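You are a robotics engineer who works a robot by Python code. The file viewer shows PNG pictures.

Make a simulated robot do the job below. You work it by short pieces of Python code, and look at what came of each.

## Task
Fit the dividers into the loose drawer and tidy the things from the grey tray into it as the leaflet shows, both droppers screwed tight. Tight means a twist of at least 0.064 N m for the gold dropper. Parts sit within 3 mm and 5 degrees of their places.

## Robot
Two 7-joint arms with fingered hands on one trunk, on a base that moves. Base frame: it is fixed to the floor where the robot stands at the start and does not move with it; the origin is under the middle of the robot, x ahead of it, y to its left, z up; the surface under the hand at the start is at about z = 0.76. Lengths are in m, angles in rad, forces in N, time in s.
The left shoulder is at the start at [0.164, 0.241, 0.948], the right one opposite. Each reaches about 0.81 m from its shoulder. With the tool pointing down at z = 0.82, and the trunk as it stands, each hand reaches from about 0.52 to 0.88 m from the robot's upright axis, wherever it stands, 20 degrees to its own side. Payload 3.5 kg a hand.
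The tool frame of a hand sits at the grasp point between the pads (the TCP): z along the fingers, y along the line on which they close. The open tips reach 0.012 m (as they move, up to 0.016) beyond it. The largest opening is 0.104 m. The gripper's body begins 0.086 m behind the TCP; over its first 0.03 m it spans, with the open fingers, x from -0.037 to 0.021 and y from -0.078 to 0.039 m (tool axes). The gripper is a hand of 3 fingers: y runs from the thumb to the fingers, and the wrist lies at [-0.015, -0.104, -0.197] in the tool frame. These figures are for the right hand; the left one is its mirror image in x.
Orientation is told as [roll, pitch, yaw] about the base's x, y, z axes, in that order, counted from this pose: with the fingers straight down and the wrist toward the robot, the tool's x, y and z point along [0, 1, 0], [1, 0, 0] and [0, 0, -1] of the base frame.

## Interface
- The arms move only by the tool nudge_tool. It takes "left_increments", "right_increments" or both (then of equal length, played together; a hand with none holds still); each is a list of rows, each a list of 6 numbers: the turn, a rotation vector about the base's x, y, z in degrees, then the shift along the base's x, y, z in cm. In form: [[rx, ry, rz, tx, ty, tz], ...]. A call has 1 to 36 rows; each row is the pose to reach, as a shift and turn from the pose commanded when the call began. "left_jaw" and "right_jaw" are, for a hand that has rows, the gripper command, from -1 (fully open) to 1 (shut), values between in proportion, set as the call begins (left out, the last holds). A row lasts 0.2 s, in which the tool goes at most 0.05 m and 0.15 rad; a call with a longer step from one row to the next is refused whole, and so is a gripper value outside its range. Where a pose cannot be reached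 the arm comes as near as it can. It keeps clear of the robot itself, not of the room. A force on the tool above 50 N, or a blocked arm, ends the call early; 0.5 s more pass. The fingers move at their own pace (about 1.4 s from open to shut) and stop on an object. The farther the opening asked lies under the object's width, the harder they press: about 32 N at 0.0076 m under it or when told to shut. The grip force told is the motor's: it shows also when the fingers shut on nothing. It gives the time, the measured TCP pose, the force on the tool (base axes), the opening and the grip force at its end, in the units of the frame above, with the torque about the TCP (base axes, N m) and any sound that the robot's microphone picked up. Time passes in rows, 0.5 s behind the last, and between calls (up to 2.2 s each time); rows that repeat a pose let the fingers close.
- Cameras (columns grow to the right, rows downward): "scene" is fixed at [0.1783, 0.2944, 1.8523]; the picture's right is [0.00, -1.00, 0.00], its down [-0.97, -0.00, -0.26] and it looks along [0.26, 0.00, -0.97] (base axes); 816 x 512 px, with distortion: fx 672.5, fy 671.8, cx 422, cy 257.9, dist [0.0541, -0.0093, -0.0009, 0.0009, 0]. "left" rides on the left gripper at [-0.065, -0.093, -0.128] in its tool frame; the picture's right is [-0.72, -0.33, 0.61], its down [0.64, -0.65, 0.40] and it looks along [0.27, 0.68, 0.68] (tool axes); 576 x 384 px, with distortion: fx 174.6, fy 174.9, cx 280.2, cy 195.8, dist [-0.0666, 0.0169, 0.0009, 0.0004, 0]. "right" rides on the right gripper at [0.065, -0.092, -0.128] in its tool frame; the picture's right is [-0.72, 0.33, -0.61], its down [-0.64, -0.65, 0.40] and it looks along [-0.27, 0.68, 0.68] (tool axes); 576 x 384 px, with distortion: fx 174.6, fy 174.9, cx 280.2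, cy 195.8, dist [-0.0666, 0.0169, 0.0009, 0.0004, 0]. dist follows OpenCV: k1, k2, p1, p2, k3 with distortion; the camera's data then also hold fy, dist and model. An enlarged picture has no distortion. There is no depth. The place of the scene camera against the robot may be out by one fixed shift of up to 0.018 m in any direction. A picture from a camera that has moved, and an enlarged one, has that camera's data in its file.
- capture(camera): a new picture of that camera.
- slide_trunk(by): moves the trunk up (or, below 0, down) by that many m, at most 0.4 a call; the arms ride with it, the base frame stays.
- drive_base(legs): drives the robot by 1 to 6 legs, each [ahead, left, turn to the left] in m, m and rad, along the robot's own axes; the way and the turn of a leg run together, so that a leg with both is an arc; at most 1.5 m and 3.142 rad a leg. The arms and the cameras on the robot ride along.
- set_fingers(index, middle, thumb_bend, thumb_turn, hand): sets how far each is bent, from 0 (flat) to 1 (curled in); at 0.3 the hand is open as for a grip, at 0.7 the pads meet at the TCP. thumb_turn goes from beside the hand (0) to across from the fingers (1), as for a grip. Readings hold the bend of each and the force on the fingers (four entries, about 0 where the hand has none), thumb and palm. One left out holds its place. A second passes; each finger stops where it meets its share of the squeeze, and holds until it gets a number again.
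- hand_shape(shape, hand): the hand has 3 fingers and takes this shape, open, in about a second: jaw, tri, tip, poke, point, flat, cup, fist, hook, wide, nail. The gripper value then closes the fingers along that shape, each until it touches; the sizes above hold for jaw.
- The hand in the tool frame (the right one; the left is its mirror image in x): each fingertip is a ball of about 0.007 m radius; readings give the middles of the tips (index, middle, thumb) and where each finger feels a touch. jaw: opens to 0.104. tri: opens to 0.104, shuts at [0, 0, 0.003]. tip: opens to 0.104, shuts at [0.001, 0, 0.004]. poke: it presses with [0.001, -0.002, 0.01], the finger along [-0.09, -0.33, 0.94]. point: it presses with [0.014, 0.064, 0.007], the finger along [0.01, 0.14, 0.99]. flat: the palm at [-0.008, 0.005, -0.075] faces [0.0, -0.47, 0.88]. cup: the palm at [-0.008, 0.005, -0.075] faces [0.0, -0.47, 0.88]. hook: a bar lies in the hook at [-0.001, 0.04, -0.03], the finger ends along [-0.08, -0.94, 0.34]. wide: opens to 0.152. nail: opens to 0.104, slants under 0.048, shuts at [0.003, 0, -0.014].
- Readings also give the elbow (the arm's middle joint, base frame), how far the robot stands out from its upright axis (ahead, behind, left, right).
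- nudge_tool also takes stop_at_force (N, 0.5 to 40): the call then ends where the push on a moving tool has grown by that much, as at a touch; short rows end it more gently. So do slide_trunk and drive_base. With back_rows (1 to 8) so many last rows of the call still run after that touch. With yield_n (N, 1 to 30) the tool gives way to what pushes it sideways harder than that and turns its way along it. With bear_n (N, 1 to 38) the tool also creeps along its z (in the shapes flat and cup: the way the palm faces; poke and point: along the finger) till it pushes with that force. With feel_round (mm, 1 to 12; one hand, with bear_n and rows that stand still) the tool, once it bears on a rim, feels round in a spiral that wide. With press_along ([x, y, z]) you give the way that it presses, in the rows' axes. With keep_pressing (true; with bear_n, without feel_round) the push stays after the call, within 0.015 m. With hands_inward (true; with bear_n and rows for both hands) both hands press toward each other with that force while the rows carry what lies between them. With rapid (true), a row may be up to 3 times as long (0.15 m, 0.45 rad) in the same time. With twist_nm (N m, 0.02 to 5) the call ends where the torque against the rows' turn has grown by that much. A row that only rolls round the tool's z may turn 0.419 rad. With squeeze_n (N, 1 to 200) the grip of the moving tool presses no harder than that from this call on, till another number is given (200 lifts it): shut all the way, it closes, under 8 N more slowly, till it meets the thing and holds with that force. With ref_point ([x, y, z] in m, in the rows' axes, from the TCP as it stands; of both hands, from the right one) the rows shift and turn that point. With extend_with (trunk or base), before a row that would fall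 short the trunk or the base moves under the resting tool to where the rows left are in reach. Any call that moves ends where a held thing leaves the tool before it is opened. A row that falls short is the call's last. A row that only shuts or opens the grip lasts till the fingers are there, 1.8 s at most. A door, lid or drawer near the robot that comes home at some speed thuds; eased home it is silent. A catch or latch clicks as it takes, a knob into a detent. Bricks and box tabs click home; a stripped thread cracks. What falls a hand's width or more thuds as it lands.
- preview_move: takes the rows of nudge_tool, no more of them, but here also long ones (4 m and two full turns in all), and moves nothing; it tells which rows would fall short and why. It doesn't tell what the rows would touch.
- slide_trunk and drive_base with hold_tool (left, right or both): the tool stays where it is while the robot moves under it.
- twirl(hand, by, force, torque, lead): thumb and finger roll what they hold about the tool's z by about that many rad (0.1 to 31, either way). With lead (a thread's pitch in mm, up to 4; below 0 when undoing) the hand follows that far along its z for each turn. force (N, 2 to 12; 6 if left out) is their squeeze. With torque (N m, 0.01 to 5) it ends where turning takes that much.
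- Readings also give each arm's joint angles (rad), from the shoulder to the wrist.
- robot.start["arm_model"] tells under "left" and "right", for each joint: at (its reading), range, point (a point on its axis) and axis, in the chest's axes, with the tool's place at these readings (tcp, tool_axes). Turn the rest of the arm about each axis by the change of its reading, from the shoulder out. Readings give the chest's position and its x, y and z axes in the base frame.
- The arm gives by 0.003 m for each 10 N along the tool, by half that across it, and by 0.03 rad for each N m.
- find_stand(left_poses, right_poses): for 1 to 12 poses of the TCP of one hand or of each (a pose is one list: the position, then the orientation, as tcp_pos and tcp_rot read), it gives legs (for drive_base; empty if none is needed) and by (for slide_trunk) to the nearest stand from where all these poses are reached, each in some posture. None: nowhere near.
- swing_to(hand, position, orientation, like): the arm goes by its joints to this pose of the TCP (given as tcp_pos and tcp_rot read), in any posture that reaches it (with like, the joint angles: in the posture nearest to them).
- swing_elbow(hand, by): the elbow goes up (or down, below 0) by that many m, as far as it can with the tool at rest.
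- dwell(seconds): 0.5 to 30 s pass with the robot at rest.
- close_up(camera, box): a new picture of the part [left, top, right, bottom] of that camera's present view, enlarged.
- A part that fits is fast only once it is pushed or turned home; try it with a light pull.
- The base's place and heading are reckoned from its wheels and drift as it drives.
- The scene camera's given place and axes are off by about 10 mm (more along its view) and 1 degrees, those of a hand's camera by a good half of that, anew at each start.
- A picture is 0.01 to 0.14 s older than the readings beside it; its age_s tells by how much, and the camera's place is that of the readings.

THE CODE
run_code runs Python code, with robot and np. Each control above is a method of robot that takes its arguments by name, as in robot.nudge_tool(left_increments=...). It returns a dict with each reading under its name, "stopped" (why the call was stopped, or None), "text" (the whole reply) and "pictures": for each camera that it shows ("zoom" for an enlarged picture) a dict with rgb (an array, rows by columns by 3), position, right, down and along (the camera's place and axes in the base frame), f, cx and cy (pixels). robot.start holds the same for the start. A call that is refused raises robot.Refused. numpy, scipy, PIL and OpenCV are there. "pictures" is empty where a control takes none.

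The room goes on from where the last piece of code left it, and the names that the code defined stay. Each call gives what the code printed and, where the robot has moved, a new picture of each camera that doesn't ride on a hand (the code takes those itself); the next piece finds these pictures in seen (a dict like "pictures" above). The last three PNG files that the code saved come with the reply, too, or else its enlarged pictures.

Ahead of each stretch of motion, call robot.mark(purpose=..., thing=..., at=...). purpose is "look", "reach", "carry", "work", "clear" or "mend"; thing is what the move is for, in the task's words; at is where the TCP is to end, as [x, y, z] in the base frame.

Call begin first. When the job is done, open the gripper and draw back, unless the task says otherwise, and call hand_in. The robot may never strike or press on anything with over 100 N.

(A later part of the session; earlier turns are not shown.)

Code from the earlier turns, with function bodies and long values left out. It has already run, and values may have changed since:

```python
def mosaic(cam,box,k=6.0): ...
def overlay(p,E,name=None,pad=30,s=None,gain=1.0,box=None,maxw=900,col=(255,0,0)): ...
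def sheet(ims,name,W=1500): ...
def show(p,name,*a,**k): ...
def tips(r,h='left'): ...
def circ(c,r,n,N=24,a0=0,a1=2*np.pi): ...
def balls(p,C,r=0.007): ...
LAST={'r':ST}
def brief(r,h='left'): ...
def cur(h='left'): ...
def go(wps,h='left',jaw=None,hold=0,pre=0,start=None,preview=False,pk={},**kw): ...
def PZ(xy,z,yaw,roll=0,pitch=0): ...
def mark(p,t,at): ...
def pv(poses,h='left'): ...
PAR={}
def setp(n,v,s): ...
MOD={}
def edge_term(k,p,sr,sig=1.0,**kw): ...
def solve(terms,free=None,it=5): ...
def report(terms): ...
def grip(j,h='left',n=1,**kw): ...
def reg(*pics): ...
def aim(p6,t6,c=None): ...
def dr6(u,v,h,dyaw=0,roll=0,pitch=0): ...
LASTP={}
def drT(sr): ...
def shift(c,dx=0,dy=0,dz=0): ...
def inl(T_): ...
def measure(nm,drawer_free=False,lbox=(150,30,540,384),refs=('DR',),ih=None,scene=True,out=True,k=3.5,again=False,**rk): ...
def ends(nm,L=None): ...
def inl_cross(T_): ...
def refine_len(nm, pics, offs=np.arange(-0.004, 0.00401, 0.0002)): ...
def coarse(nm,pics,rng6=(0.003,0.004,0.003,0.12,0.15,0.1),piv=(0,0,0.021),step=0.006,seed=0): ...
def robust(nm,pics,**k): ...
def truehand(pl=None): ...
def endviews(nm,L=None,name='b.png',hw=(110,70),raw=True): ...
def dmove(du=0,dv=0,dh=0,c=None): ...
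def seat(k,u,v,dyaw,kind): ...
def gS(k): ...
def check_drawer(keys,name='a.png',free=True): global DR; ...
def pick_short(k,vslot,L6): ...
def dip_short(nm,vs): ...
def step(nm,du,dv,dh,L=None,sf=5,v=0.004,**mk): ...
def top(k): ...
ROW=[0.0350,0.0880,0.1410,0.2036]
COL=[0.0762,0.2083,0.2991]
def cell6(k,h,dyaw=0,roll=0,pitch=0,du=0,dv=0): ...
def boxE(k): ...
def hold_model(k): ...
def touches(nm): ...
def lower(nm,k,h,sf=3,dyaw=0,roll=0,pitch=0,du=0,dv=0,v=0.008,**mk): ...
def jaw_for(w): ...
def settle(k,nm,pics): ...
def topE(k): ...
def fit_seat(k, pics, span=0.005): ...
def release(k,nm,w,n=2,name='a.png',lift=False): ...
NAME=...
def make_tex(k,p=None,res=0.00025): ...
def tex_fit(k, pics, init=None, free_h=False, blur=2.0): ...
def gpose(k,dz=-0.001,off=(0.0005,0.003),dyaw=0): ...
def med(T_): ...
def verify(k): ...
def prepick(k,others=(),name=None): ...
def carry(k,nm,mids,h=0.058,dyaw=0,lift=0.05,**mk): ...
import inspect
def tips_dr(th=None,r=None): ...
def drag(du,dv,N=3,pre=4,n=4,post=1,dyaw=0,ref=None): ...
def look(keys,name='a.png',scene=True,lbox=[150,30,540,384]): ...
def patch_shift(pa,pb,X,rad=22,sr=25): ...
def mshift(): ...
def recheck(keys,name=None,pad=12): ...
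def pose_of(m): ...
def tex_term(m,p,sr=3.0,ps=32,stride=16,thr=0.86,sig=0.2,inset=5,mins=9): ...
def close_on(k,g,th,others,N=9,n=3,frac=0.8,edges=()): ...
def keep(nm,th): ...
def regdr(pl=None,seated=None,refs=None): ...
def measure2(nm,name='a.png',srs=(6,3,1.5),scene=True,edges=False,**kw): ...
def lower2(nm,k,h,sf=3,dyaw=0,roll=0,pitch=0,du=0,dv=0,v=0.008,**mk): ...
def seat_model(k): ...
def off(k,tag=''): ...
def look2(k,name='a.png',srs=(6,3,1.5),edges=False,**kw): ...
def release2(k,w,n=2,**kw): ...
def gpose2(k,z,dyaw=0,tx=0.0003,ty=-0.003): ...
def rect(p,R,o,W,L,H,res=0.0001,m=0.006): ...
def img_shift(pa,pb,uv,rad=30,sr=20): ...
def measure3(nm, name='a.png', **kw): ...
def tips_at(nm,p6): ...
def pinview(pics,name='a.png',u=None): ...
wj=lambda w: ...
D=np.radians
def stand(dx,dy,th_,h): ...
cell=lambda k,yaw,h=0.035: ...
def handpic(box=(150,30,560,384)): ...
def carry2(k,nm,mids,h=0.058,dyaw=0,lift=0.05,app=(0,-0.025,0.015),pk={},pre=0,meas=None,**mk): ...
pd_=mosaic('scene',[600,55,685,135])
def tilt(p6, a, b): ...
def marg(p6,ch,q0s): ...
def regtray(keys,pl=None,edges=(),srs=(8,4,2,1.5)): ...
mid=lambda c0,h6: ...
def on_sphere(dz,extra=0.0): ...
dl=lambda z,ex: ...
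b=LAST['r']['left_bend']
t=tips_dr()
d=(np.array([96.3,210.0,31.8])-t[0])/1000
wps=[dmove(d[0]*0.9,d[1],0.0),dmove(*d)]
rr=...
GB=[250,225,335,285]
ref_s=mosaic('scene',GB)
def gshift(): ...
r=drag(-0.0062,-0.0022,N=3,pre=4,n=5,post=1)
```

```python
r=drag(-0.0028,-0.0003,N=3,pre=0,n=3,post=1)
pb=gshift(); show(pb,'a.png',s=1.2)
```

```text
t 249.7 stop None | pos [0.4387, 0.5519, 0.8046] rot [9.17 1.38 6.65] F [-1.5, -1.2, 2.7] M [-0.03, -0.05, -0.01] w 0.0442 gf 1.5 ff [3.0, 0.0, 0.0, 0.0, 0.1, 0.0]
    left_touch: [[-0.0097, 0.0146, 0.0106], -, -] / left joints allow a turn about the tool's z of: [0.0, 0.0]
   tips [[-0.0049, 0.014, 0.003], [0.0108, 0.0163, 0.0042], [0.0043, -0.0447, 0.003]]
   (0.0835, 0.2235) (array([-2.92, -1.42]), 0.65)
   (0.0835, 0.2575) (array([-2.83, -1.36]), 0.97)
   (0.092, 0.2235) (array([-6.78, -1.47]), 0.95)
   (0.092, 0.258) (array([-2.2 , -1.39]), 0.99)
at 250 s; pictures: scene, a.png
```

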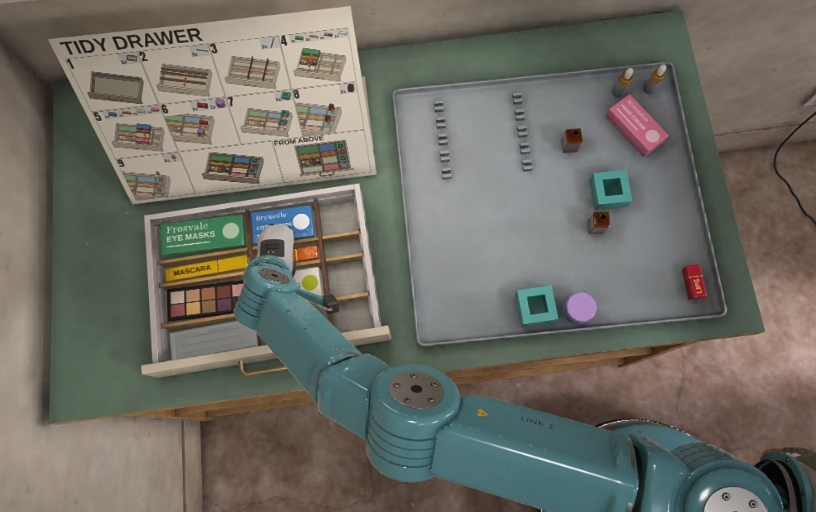

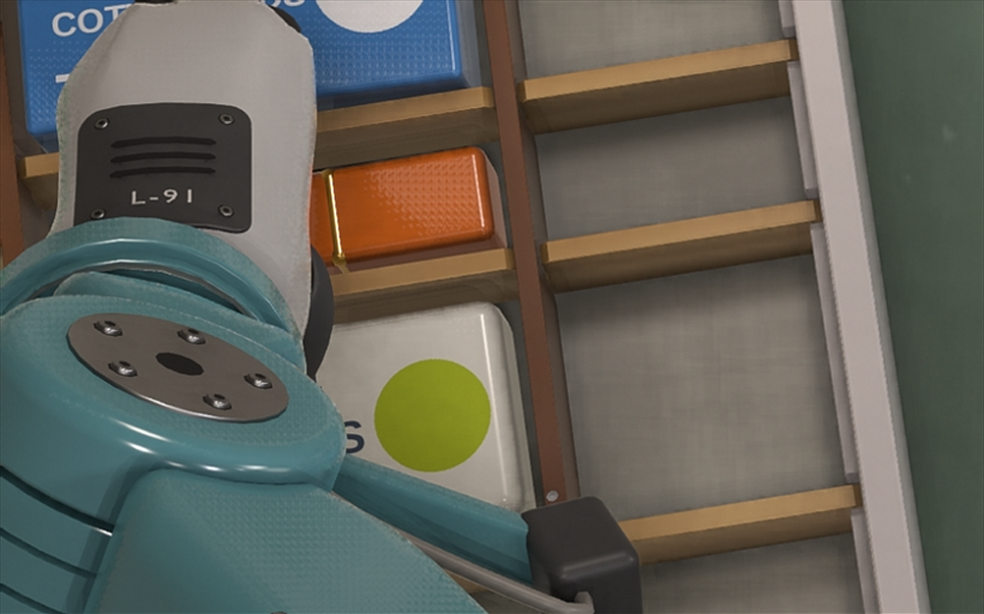

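```python
r=drag(-0.0025,0.0,N=3,pre=0,n=2,post=1)
pb=gshift(); show(pb,'a.png',s=1.0)
```

```text
t 250.5 stop None | pos [0.4404, 0.5516, 0.8046] rot [9.17 1.38 6.65] F [-0.7, -0.7, 2.7] M [-0.02, -0.01, -0.01] w 0.0442 gf 1.9 ff [2.8, 0.0, 0.1, 0.0, 0.0, 0.1]
    left_touch: [[-0.009, 0.0138, 0.0109], -, -] / left joints allow a turn about the tool's z of: [0.0, 0.0]
   tips [[-0.0049, 0.014, 0.003], [0.0108, 0.0163, 0.0042], [0.0043, -0.0447, 0.003]]
   (0.0835, 0.2235) (array([-5.28, -1.55]), 0.67)
   (0.0835, 0.2575) (array([-4.66, -1.45]), 0.96)
   (0.092, 0.2235) (array([-6.04, -1.54]), 0.95)
   (0.092, 0.258) (array([-3.88, -1.5 ]), 0.99)
at 251 s; pictures: scene, a.png
```

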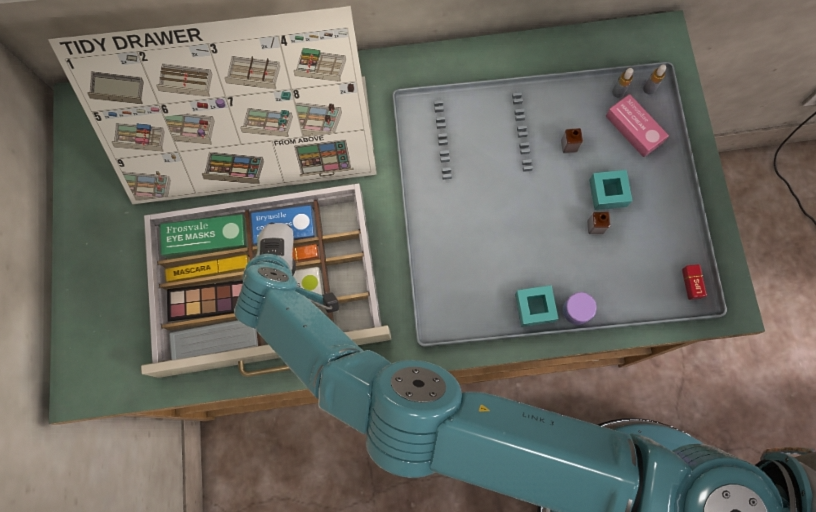

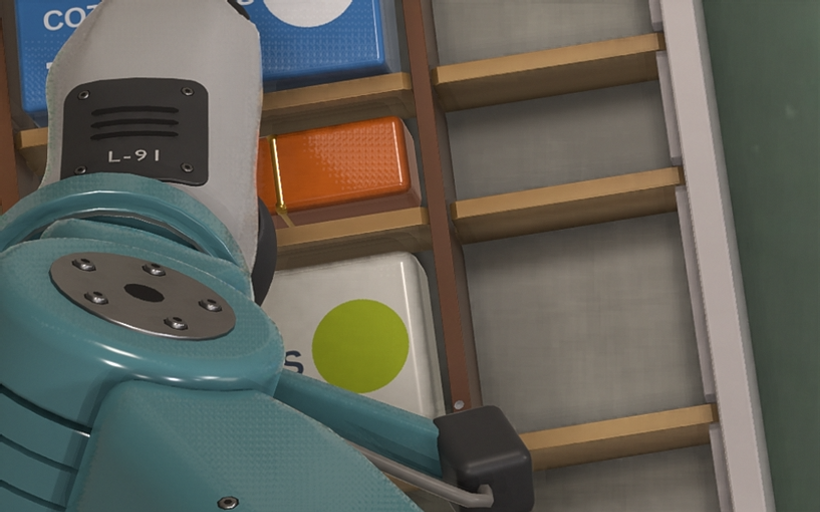

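```python
PAR['sgloss'][:]=[ROW[1]-0.0003,COL[1]+0.0001,0.005]
g=gpose2('pink',top('pink')-0.0005,np.pi/2,-0.004,-0.001); c0=cur(); hov=shift(g,dz=0.065); print(g)
wps=[(shift(c0,dz=0.012),0.01),shift(c0,dz=0.075),tilt(PZ((0.55,0.25),0.90,D(22)),0,4),shift(hov,-0.025,0.035,0.025),hov]
rr=go(wps,preview=True,pk=dict(blend=0.03))
print(pv(wps[1:]+[g,shift(g,dz=0.08),PZ((0.50,0.25),0.89,D(70)),cell('pink',100,0.09),cell('pink',100,0.03)]))
if 'every row' in rr['text']:
    mark('reach',NAME['pink'],g)
    r=go(wps,pk=dict(blend=0.03))
    pl,th=regtray(['pink','teal1'],edges=['teal1','bot1'])
    overlay(pl,sum([MOD[k][1]() for k in ('pink','teal1','bot1')],[])+balls(pl,tips(LAST['r'])),'a.png',box=[0,0,pl['rgb'].shape[1],pl['rgb'].shape[0]],maxw=1100,gain=1.3)
    pb=mosaic('scene',[140,195,335,365])
    for m in ('sblue','sgloss','stissue'):
        for sr in (3,1.5): solve([tex_term(m,pb,sr)],free=[m])
        off(m[1:])
```

```text
[ 0.6989 -0.0388  0.7975  0.      0.      0.6719]
22 rows: every row is in reach

every row is in reach 
22 rows t 255.4 stop None | pos [0.6992, -0.0383, 0.8593] rot [-0.34  0.17 38.39] F [0.5, -0.1, -0.3] M [0.0, 0.01, 0.03] w 0.0461 gf 0.0 ff [0.0, 0.1, 0.0, 0.0, 0.0, 0.0]
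    left joints allow a turn about the tool's z of: [1.92, -0.698]
    off target mm [ 0.3  0.5 -3.2] deg [-0.34  0.17 -0.11] q [1.524, 0.536, -1.525, 1.178, 0.777, -1.443, 1.627]
Tpink@a108 n312 0.02; Tteal1@a108 n122 0.01; teal1@a108 n120 0.52
  true-read mm [ 0.3 -1.9  1.1  3.1 -1.8  0.5]
  blue  off: du 2.0 dv 0.1 (2.0 mm), -1.3 deg
  gloss  off: du -1.3 dv 0.0 (1.3 mm), 0.6 deg
  tissue  off: du -0.4 dv -0.4 (0.6 mm), 0.6 deg
at 255 s; pictures: scene, a.png
```

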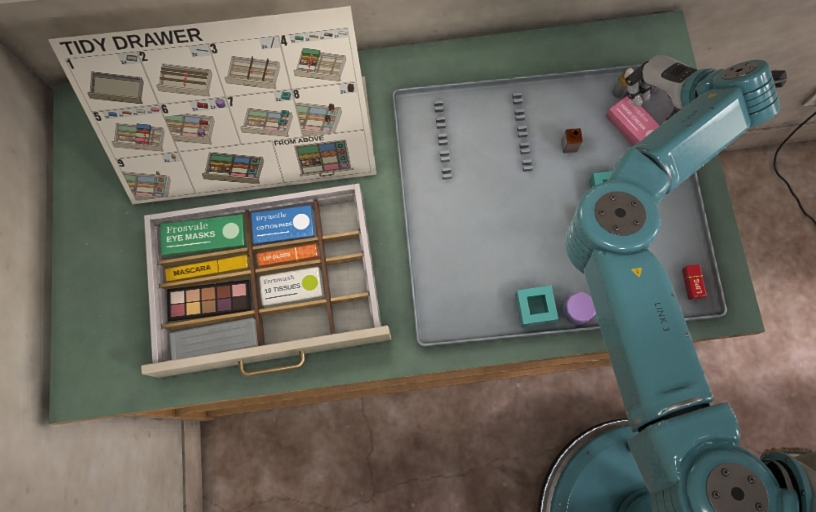

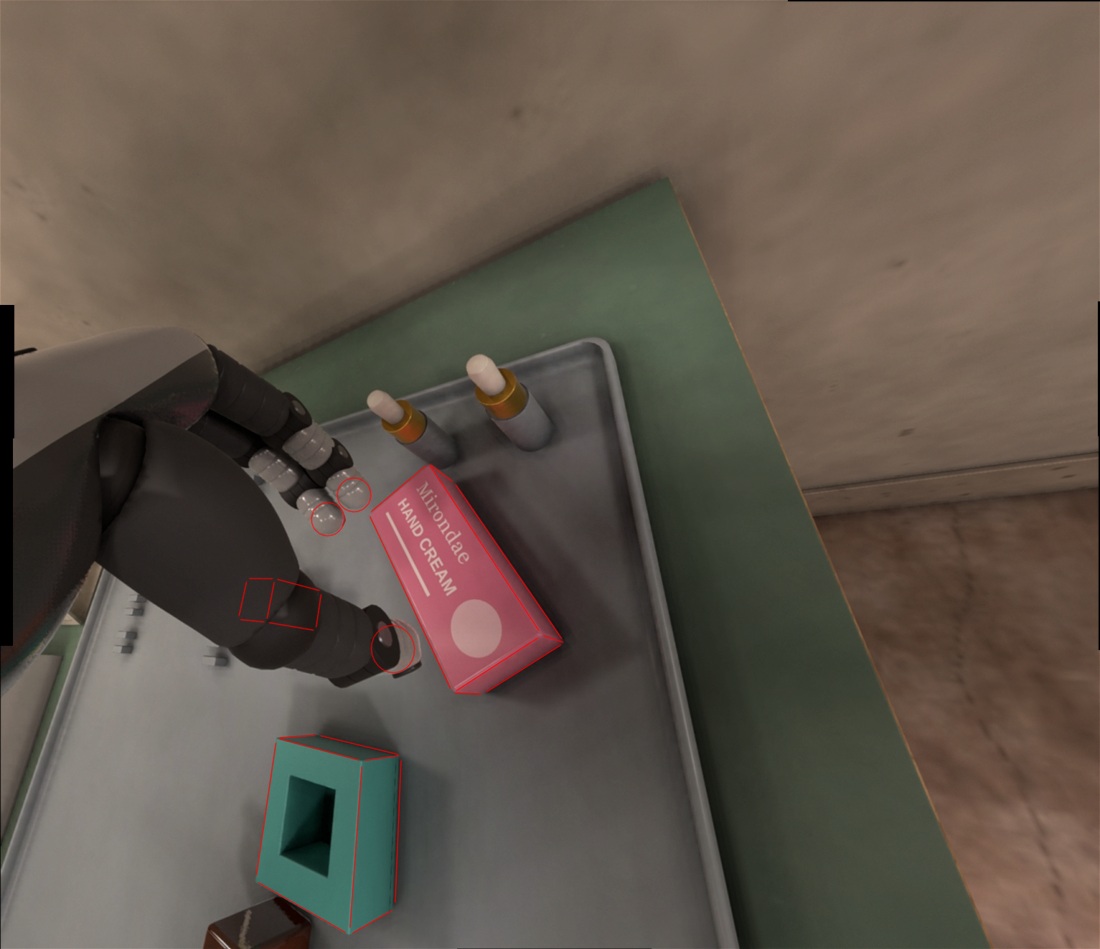

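```python
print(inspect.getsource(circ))
setp('pdr1',[0.7732,-0.0199],[0.003,0.003]); setp('pdr2',[0.7795,-0.0744],[0.003,0.003]); setp('ddr',[0.011,0.037,0.010,0.051,0.006,0.070],[0.001,0.003,0.001,0.003,0.001,0.003])
def cring(c,z,r,n=16):
    a=np.linspace(0,2*np.pi,n+1); P=np.c_[c[0]+r*np.cos(a),c[1]+r*np.sin(a),np.full(n+1,z)]; return [(P[i],P[i+1]) for i in range(n)]
pz=reg(mosaic('left',[255,130,375,225],k=6)); PAR[pz['adjn']][:]=PAR[pl['adjn']]
for sr in (3,1.5): solve([tex_term('pink',pz,sr)],free=[pz['adjn']]) if False else None
def drE(k):
    c=PAR['p'+k]; d=PAR['ddr']; z=PAR['zt'][0]; return cring(c,z,d[0])+cring(c,z+d[1],d[0])+cring(c,z+d[3],d[2])+cring(c,z+d[5],d[4])
print(np.array(pz['position'])-pl['position'])
sheet([overlay(pz,drE('dr1')+drE('dr2'),pad=30,maxw=800,gain=1.3),overlay(pd_,drE('dr1')+drE('dr2'),pad=30,maxw=700,gain=1.3)],'a.png',W=1500)
```

```text
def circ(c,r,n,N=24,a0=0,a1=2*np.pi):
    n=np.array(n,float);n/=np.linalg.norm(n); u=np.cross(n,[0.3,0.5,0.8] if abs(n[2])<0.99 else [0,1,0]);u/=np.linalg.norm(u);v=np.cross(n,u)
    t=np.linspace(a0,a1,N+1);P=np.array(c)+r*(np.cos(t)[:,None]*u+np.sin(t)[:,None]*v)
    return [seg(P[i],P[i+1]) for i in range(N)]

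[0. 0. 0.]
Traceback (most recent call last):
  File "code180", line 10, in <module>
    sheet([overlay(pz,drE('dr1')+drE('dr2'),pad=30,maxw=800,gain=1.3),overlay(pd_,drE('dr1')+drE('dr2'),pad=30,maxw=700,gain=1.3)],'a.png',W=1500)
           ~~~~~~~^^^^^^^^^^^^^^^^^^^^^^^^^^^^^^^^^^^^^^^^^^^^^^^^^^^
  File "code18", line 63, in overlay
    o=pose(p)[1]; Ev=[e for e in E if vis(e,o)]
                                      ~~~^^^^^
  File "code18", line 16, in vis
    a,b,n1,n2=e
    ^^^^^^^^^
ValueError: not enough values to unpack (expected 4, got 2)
at 255 s; pictures: 2053_zoom.png, 2054_zoom.png, 2055_zoom.png
```

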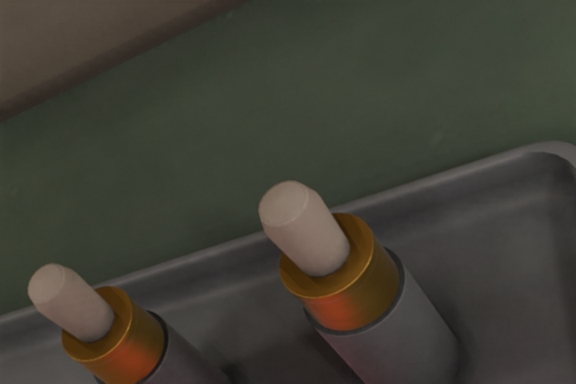

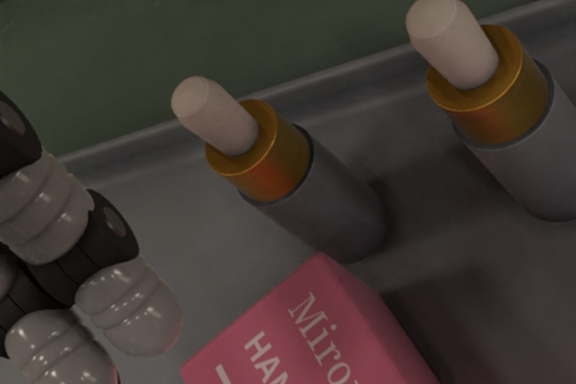

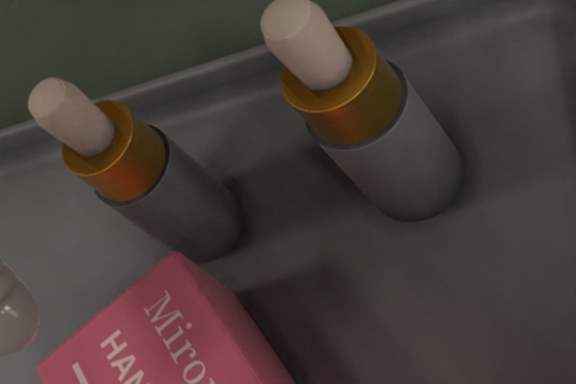

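```python
def drE(k):
    c=PAR['p'+k]; d=PAR['ddr']; z=PAR['zt'][0]; up=[0,0,1]
    return circ([*c,z],d[0],up)+circ([*c,z+d[1]],d[0],up)+circ([*c,z+d[3]],d[2],up)
for k in ('dr1','dr2'): MOD[k]=(['p'+k,'ddr'],(lambda k:lambda:drE(k))(k))
for sr in (6,4,3): T_=[edge_term(k,p_,sr,thr=1.5) for k in ('dr1','dr2') for p_ in (pz,pd_)]; solve(T_,free=['pdr1','pdr2','ddr'])
report(T_); print(PAR['pdr1'],PAR['pdr2'],PAR['ddr'])
ex=sum([circ([*PAR['p'+k],PAR['zt'][0]+h],0.0055,[0,0,1]) for k in ('dr1','dr2') for h in (0.052,0.069)],[])
sheet([overlay(pz,drE('dr1')+drE('dr2')+ex,pad=30,maxw=800,gain=1.3),overlay(pd_,drE('dr1')+drE('dr2')+ex,pad=30,maxw=700,gain=1.3)],'a.png',W=1500)
```

```text
dr1@a109 n102 0.30; dr1@scene n115 0.38; dr2@a109 n101 0.18; dr2@scene n114 0.33
[ 0.7728 -0.0196] [ 0.7792 -0.074 ] [0.011  0.038  0.0098 0.0519 0.006  0.07  ]
at 255 s; pictures: a.png
```

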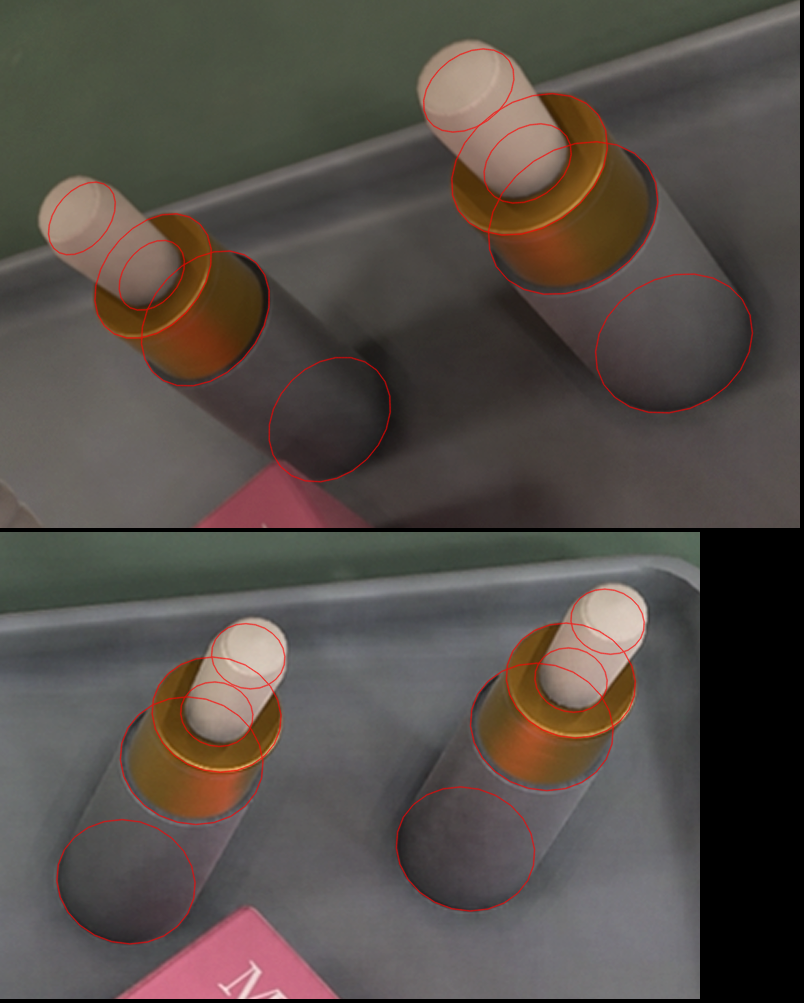

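```python
th=truehand(pl)
r=go([shift(g,dz=0.045),shift(g,dz=0.014)],start=th,jaw=-1.0,pk=dict(v=0.011,vend=0.002,acc=0.003,blend=0.005),stop_at_force=4); print(r['left_shape'],r['left_fingertips'])
pl,th=regtray(['pink','teal1'],edges=['teal1','dr1','dr2']); print('true - wanted',((th-shift(g,dz=0.014))*1000).round(1))
overlay(pl,sum([MOD[k][1]() for k in ('pink','dr1','dr2')],[]),'a.png',pad=150,maxw=1000,gain=1.3)
```

```text
7 rows t 257.8 stop None | pos [0.7011, -0.0372, 0.8127] rot [-0.17  0.29 38.79] F [-0.3, 0.2, -0.7] M [0.02, -0.01, 0.02] w 0.0983 gf 0.0 ff [0.0, 0.0, 0.0, 0.1, 0.0, 0.1]
    left joints allow a turn about the tool's z of: [1.222, -0.524]
    off target mm [2.2 1.6 1.2] deg [-0.17  0.29  0.29] q [1.438, 0.494, -1.532, 1.087, 0.726, -1.358, 1.653]
jaw [[-0.0055, 0.0573, 0.0035], [0.0102, 0.0594, 0.003], [0.0001, -0.0589, 0.0016]]
Tpink@a110 n290 0.02; Tteal1@a110 n122 0.02; teal1@a110 n94 0.67; dr1@a110 n108 0.35; dr2@a110 n105 0.31
  true-read mm [-1.  -1.8  0.4 -0.5 -5.   0.4]
true - wanted [ 1.2 -0.2  1.7 -3.5  0.   5.5]
at 258 s; pictures: scene, a.png
```

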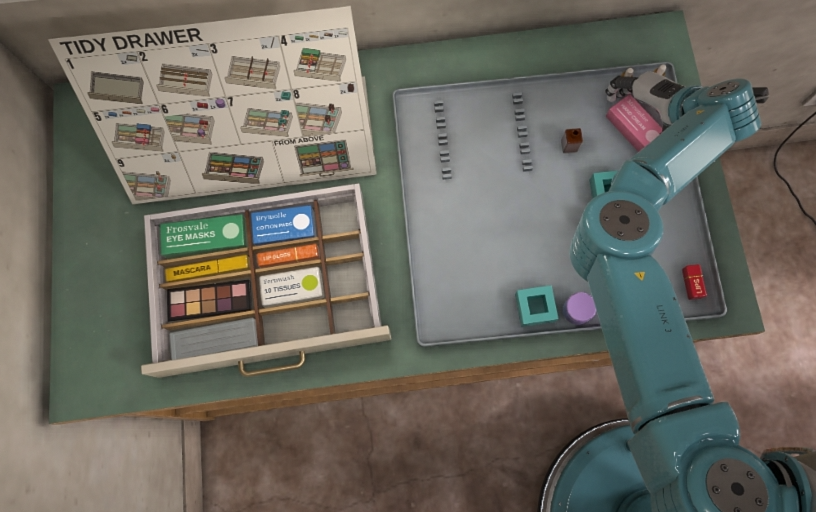

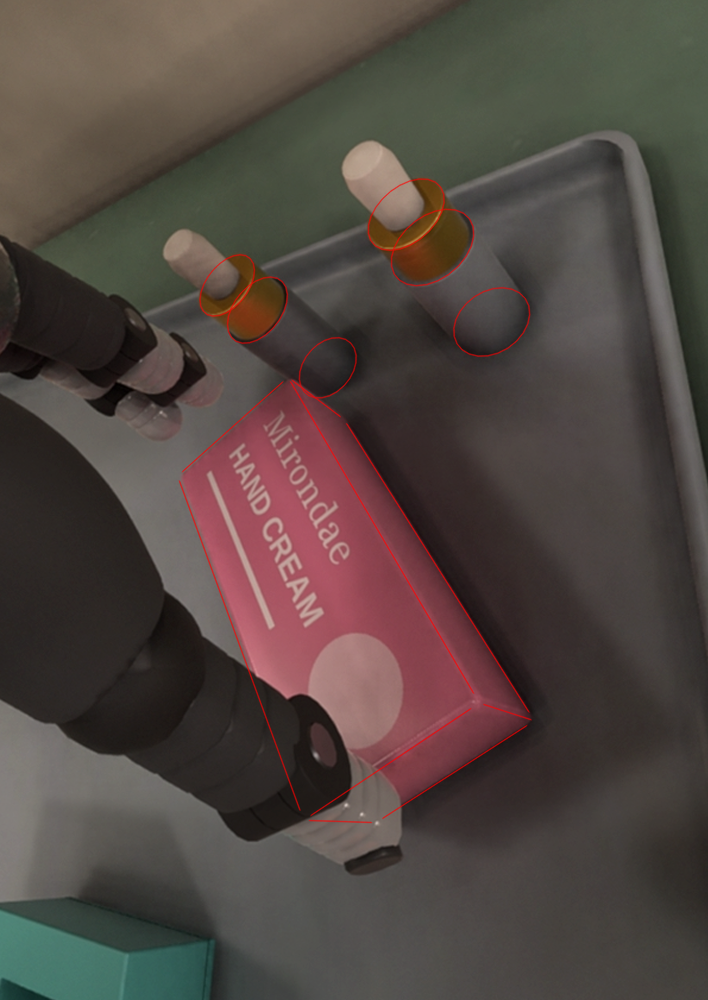

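```python
g=gpose2('pink',top('pink')-0.0008,np.pi/2,-0.0037,-0.0015)
r=go([shift(g,dz=0.009),g],start=th,pk=dict(v=0.005,vend=0.002,acc=0.003,blend=0.003),stop_at_force=3)
pl,th=regtray(['pink','teal1'],edges=['teal1','dr1','dr2']); print('true - wanted',((th-g)*1000).round(1))
if r['stopped'] is None and np.abs(th-g)[:3].max()<0.0028:
    nm=close_on('pink',g,th,['teal1'],edges=['teal1','dr1','dr2'],n=5,frac=0.5)
overlay(LASTP['l'],sum([MOD[k][1]() for k in ('pink','dr1','dr2')],[]),'a.png',pad=150,maxw=800,gain=1.3)
```

```text
4 rows t 259.1 stop None | pos [0.6986, -0.0365, 0.7964] rot [ 0.11 -0.06 38.39] F [-0.2, 0.6, -0.2] M [0.04, -0.02, 0.03] w 0.0983 gf 0.0 ff [0.8, 0.0, 0.0, 0.0, 0.0, 0.1]
    left_touch: [[-0.0057, 0.0498, 0.0019], -, -] / left joints allow a turn about the tool's z of: [1.222, -0.524]
    off target mm [-0.9  2.2 -0.8] deg [ 0.11 -0.06 -0.11] q [1.41, 0.482, -1.539, 1.063, 0.703, -1.33, 1.656]
Tpink@a111 n272 0.02; Tteal1@a111 n114 0.03; teal1@a111 n92 0.81; dr1@a111 n99 0.78; dr2@a111 n100 0.96
  true-read mm [ 0.4 -1.6  0.4  0.  -4.5 -0.1]
true - wanted [-0.5  0.6 -0.4  2.  -5.5 -2. ]
t 260.2 stop None | pos [0.6974, -0.0376, 0.797] rot [ 0.11  0.17 38.27] F [-0.2, -0.2, 3.0] M [-0.1, 0.16, -0.07] w 0.0969 gf 8.9 ff [5.4, 2.4, 0.0, 0.0, 9.0, 0.0]
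    left_mean force: [-0.22, 0.02, 2.29] / left_touch: [[-0.0072, 0.0508, 0.0017], [0.0109, 0.0506, 0.004], [-0.0003, -0.0476, 0.0005]] / right_mean force: [0.07, -0.06, -0.17] / left joints allow a turn about the tool's z of: [1.222, -0.524]
    tips [[-0.0055, 0.0573, 0.0035], [0.0107, 0.0576, 0.0037], [0.0, -0.0554, 0.0018]]
Tteal1@a112 n116 0.03; teal1@a112 n85 0.94; dr1@a112 n96 0.35; dr2@a112 n101 0.29
  true-read mm [ 1.  -1.5 -0.6  3.5 -5.2  2.5]
Tfpink@a112 n238 0.01
  thing moved [ 1.   0.2 -0.6 -0.3  6.7 -4.7] sd [0.2 0.3 0.3 2.8 2.9 1.3]
  in hand [-4.7  0.4 28.9] [ -0.14   0.07 -90.2 ]
  tips in thing [[0.6, 56.8, 25.5], [-15.6, 57.1, 25.3], [-4.5, -55.9, 26.9]] touch [[2.3, 50.3, 27.3], [-15.8, 50.1, 25.0], [-4.3, -48.1, 28.3]]
  tips in drawer [[-100.5, 801.3, 21.5], [-93.0, 786.9, 21.4], [1.3, 850.1, 23.0]]
at 260 s; pictures: scene, a.png
```

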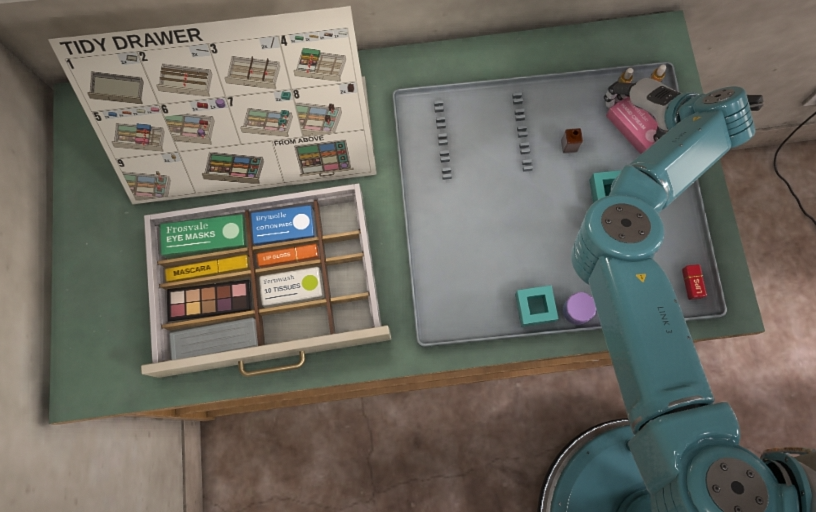

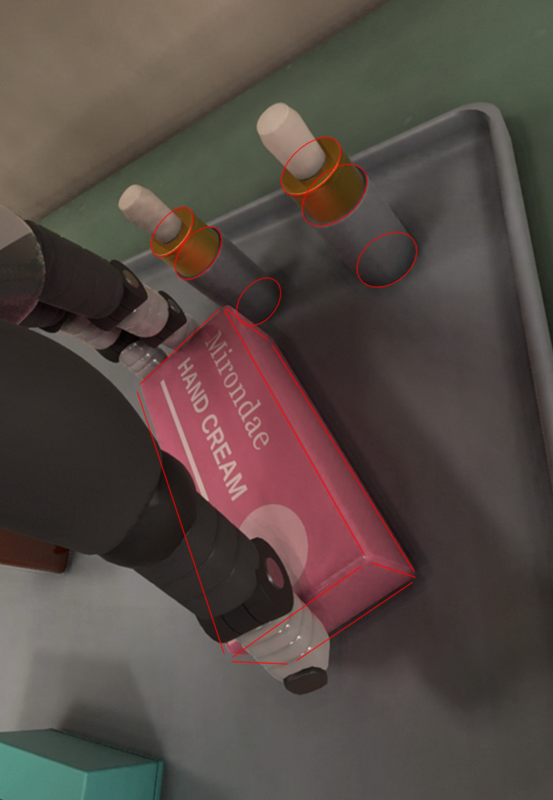

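```python
SEATED=['sgreen','spal','sblue','stissue','sgloss']
c0=truehand(); h6=aim(PAR[nm],cell6('pink',0.062),c0)
wps=[(shift(c0,dz=0.015),0.012),shift(c0,-0.012,0.0,0.085),np.r_[0.50,0.24,0.895,(c0[3:]*0.45+h6[3:]*0.55)],shift(h6,0.012,-0.04,0.02),h6]
rr=go(wps,start=c0,preview=True,pk=dict(blend=0.03))
if 'every row' in rr['text']:
    mark('carry',NAME['pink'],shift(h6,dz=-0.053))
    r=go(wps,start=c0,pk=dict(blend=0.03)); th=measure2(nm)
```

```text
23 rows: every row is in reach

23 rows t 265.2 stop None | pos [0.3408, 0.5251, 0.8622] rot [ -0.06  -0.06 100.27] F [-0.7, -0.6, -1.5] M [-0.01, -0.02, 0.01] w 0.0952 gf 9.0 ff [4.7, 3.0, 0.0, 0.0, 7.6, 0.0]
    left_touch: [[-0.0066, 0.0507, 0.001], [0.0115, 0.0509, 0.0041], [-0.001, -0.0486, 0.0004]] / left joints allow a turn about the tool's z of: [0.873, -1.396]
    off target mm [ 1.3  3.1 -0.1] deg [0.01 0.08 0.05] q [1.356, 1.943, -1.7, 1.545, 1.023, -1.164, 1.841]
Tsgreen@a113 n482 0.03; Tspal@a113 n450 0.04; Tsblue@a113 n354 0.04; Tstissue@a113 n350 0.04; Tsgloss@a113 n102 0.04; DR@a113 n769 1.05; sA@a113 n268 0.75; sB@a113 n310 0.26; sC@a113 n318 0.84; sS1@a113 n172 0.77; sS2@a113 n235 0.37
  true-read mm [-0.6 -3.5  0.1 -4.5 -2.2 -1.1]
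Tfpink@a113 n290 0.01
  u,v,h,roll,pitch,yaw [202.23 208.82  61.94  -0.31  -0.47   0.33] sd [0.2 0.2 0.2 2.3 2.5 1.2]
  in hand [-5.3  0.3 29. ] [ -0.49  -0.15 -89.85]
  tips in thing [[0.4, 56.7, 26.0], [-15.9, 55.8, 25.1], [-5.1, -54.0, 24.7]] touch [[1.5, 50.1, 28.4], [-16.7, 50.4, 25.4], [-4.4, -49.2, 28.2]]
  tips in drawer [[202.4, 151.9, 87.6], [218.7, 153.0, 86.6], [207.2, 262.8, 86.8]]
at 265 s; pictures: scene, a.png
```

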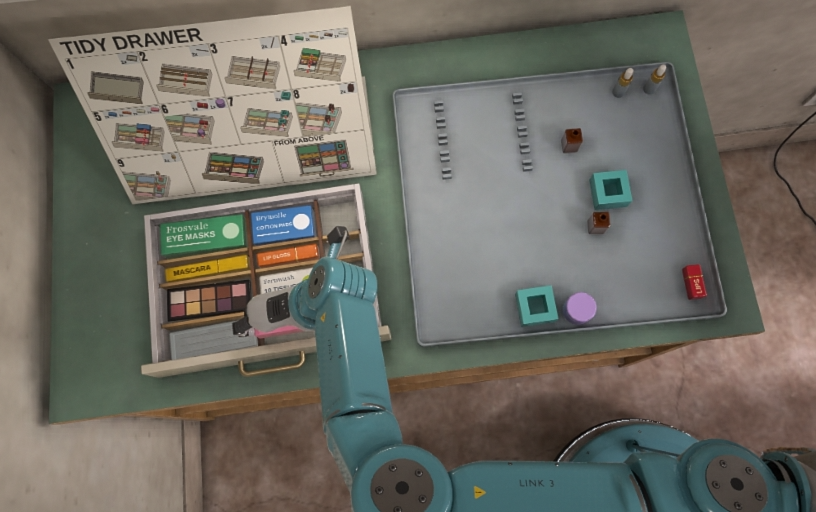

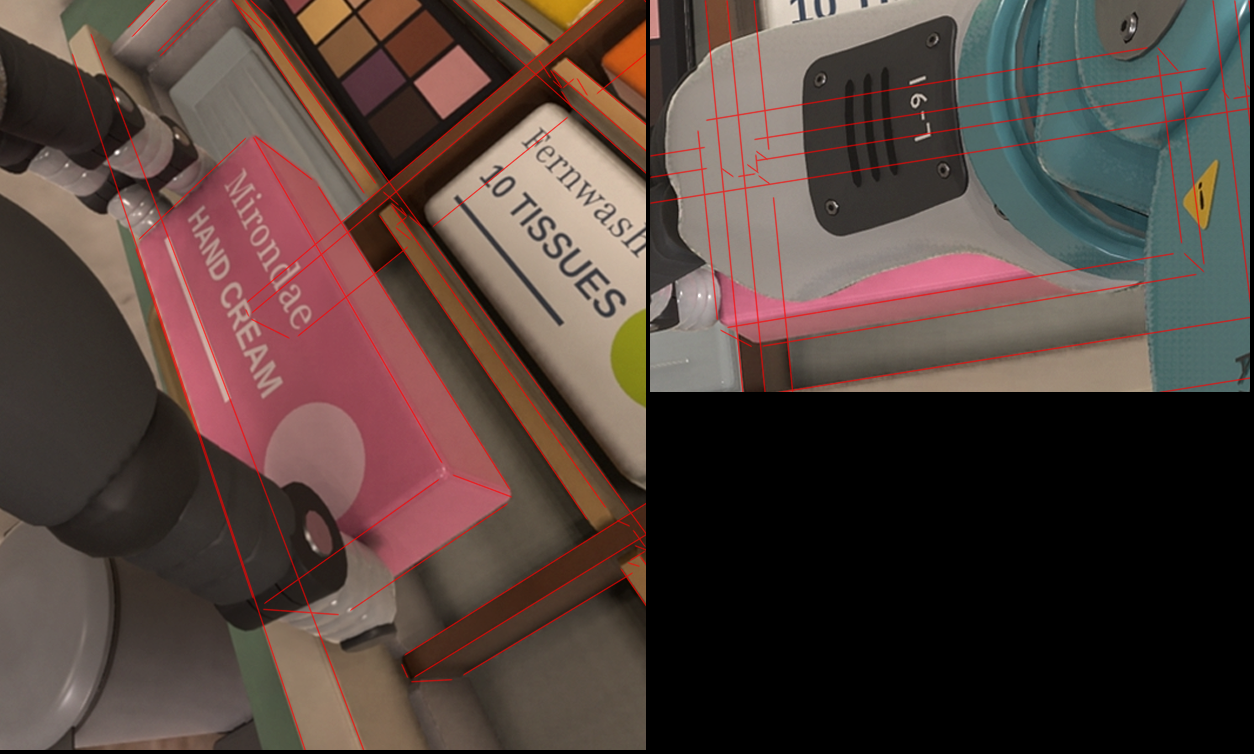

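```python
r=lower2(nm,'pink',0.0105,du=-0.0008,v=0.011)
```

```text
6 rows t 267.7 stop None | pos [0.3401, 0.525, 0.8097] rot [-0.11 -0.11 99.75] F [-1.1, 0.0, -0.1] M [-0.03, -0.02, 0.0] w 0.0953 gf 9.1 ff [4.6, 3.1, 0.0, 0.0, 7.8, 0.1]
    left_touch: [[-0.0063, 0.0505, 0.0004], [0.0113, 0.051, 0.0038], [-0.0002, -0.0475, 0.0004]] / left joints allow a turn about the tool's z of: [0.873, -1.222]
    off target mm [ 0.3  3.1 -1.2] deg [-0.27  0.38 -0.12] q [1.319, 1.854, -1.843, 1.475, 1.005, -1.019, 1.955]
Tsgreen@a114 n482 0.04; Tspal@a114 n452 0.04; Tsblue@a114 n354 0.05; Tstissue@a114 n352 0.06; Tsgloss@a114 n102 0.08; DR@a114 n560 1.04; sA@a114 n216 1.09; sB@a114 n305 0.30; sC@a114 n317 0.97; sS1@a114 n158 0.83; sS2@a114 n202 0.57
  true-read mm [-0.6 -3.3  1.1 -4.2 -2.8 -2.2]
Tfpink@a114 n290 0.01
  u,v,h,roll,pitch,yaw [203.28 208.59  10.31  -0.2   -0.33  -0.62] sd [0.2 0.2 0.2 2.4 2.6 1.3]
  in hand [-4.9  0.4 29.1] [ -0.48   0.03 -90.22]
  tips in thing [[0.4, 56.7, 26.1], [-15.6, 56.9, 24.9], [-4.4, -54.1, 24.7]] touch [[1.2, 49.9, 29.1], [-16.4, 50.3, 25.7], [-4.5, -48.1, 28.3]]
  tips in drawer [[202.4, 151.8, 36.2], [218.4, 151.4, 34.9], [208.4, 262.6, 35.2]]
want 203.6 208.3 hand err [-0.3 -0.3 -0.1 -8.9  3.8 -4.4]
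at 268 s; pictures: scene, a.png
```

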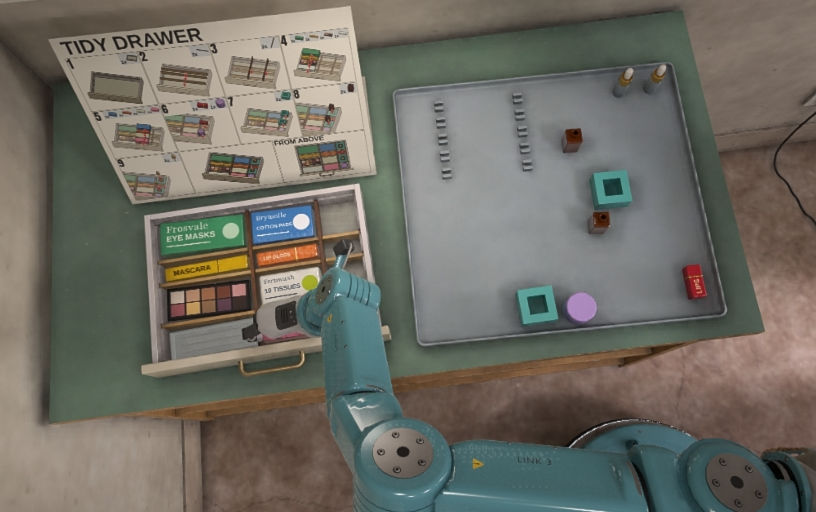

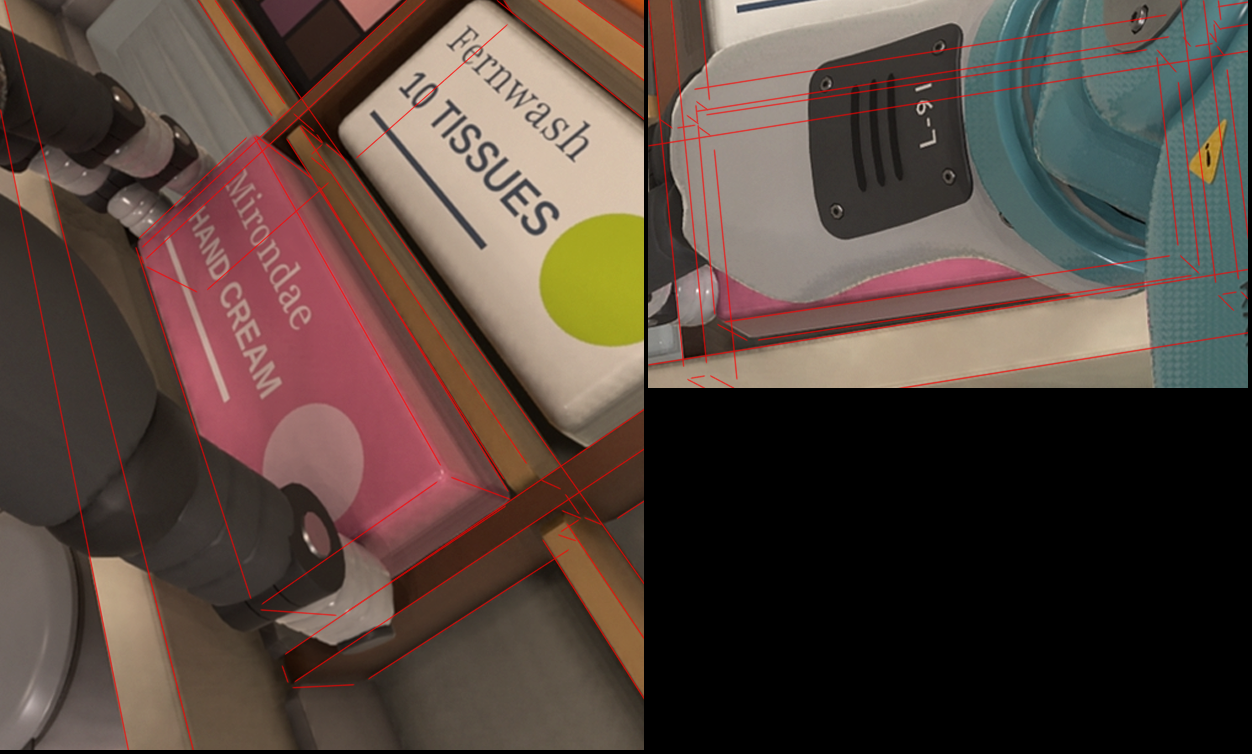

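```python
mark('clear',NAME['pink'],cur()); r=grip(-1.0,n=2); seat_model('pink'); look2('pink')
```

```text
t 269.5 stop None | pos [0.3402, 0.5251, 0.8096] rot [-0.11 -0.11 99.75] F [-0.3, -0.3, 0.8] M [-0.02, 0.01, 0.0] w 0.1032 gf 0.0 ff [0.0, 0.0, 0.0, 0.0, 0.1, 0.1]
    left_mean force: [-0.13, -0.21, -0.13] / right_mean force: [0.04, -0.03, 0.02] / left joints allow a turn about the tool's z of: [0.873, -1.222]
    tips [[-0.006, 0.0583, 0.0029], [0.012, 0.059, 0.0041], [-0.0001, -0.0601, 0.0019]]
Tsgreen@a115 n482 0.04; Tspal@a115 n452 0.04; Tsblue@a115 n354 0.05; Tstissue@a115 n350 0.06; Tsgloss@a115 n102 0.08; DR@a115 n561 1.05; sA@a115 n217 1.07; sB@a115 n306 0.29; sC@a115 n317 0.95; sS1@a115 n166 0.84; sS2@a115 n198 0.56
  true-read mm [-0.5 -3.4  1.2 -4.4 -3.  -2.3]
Tspink@a115 n294 0.04
  pink left off: du 1.5 dv 1.7 (2.2 mm), -0.7 deg
  no match in scene
  tips in drawer [[201.8, 150.8, 36.8], [219.8, 150.0, 35.5], [208.5, 269.2, 37.2]]
at 270 s; pictures: scene, a.png
```

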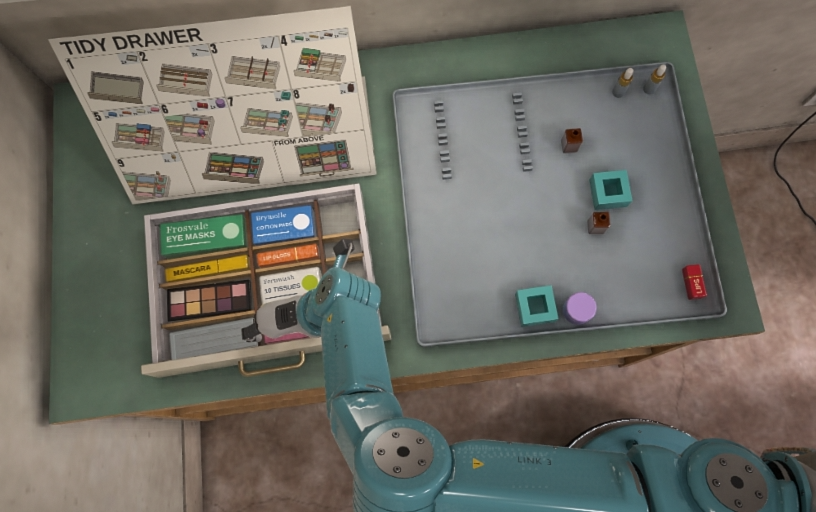

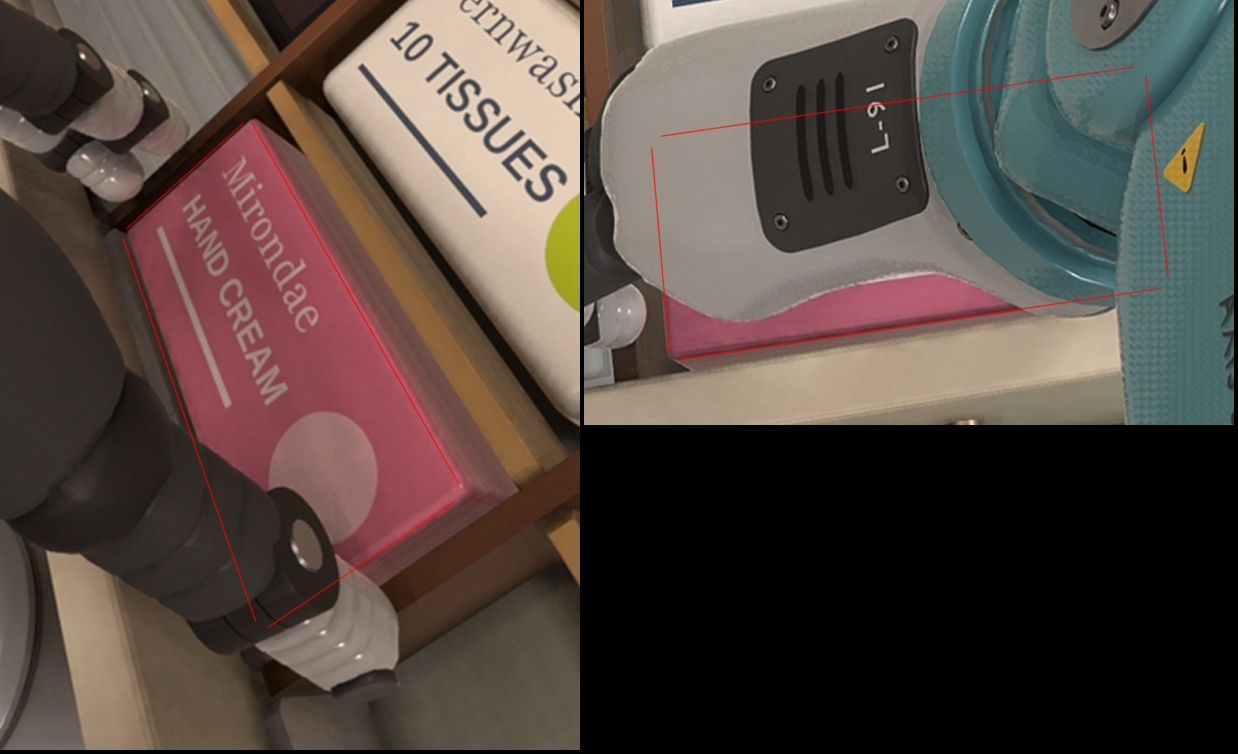

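```python
t=tips_dr(); d=(np.array([205.5,210.5,30+8.3])-t[2])/1000; print(d)
mark('mend',NAME['pink'],dmove(*d))
r=go([dmove(0,-0.002,0.0045),dmove(d[0],d[1]*0.92,0.0045),dmove(*d)],pk=dict(v=0.016,blend=0.005,vend=0.003))
r=drag(-0.0024,-0.0027,N=3,pre=4,n=4,post=1)
look2('pink',srs=(4,2,1.5))
```

```text
[-0.003  -0.0587  0.0011]
5 rows t 270.9 stop None | pos [0.3319, 0.5827, 0.812] rot [ 0.    0.   99.75] F [-0.5, 0.3, 0.9] M [0.0, 0.01, 0.0] w 0.1032 gf 0.0 ff [0.1, 0.0, 0.1, 0.0, 0.1, 0.1]
    left joints allow a turn about the tool's z of: [0.698, -0.698]
    off target mm [-1.1 -0.7  1.3] deg [0.11 0.11 0.  ] q [1.323, 1.798, -1.885, 1.196, 1.164, -0.881, 1.728]
t 272.8 stop None | pos [0.3347, 0.5845, 0.8048] rot [-0.06  0.   99.52] F [-1.3, -1.2, 1.3] M [-0.13, -0.01, -0.04] w 0.1038 gf 0.0 ff [0.1, 0.0, 0.0, 0.0, 2.2, 0.1]
    left_touch: [-, -, [0.0011, -0.0609, 0.0083]] / left joints allow a turn about the tool's z of: [0.698, -0.698]
   tips [[-0.006, 0.0583, 0.0029], [0.012, 0.059, 0.0041], [0.0018, -0.0608, 0.0006]]
Tsgreen@a116 n482 0.03; Tspal@a116 n452 0.04; Tsblue@a116 n210 0.04; Tstissue@a116 n354 0.02; Tsgloss@a116 n102 0.04; DR@a116 n446 1.09; sA@a116 n165 1.37; sB@a116 n259 0.32; sC@a116 n251 1.10; sS1@a116 n152 0.94; sS2@a116 n113 1.37
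  true-read mm [ 0.1 -3.7  1.1 -4.7 -1.3  0.5]
Tspink@a116 n152 0.05
  pink left off: du 1.2 dv 1.4 (1.9 mm), -0.7 deg
  no match in scene
  tips in drawer [[196.2, 91.8, 31.7], [214.2, 90.9, 30.4], [205.0, 210.8, 33.8]]
at 273 s; pictures: scene, a.png
```

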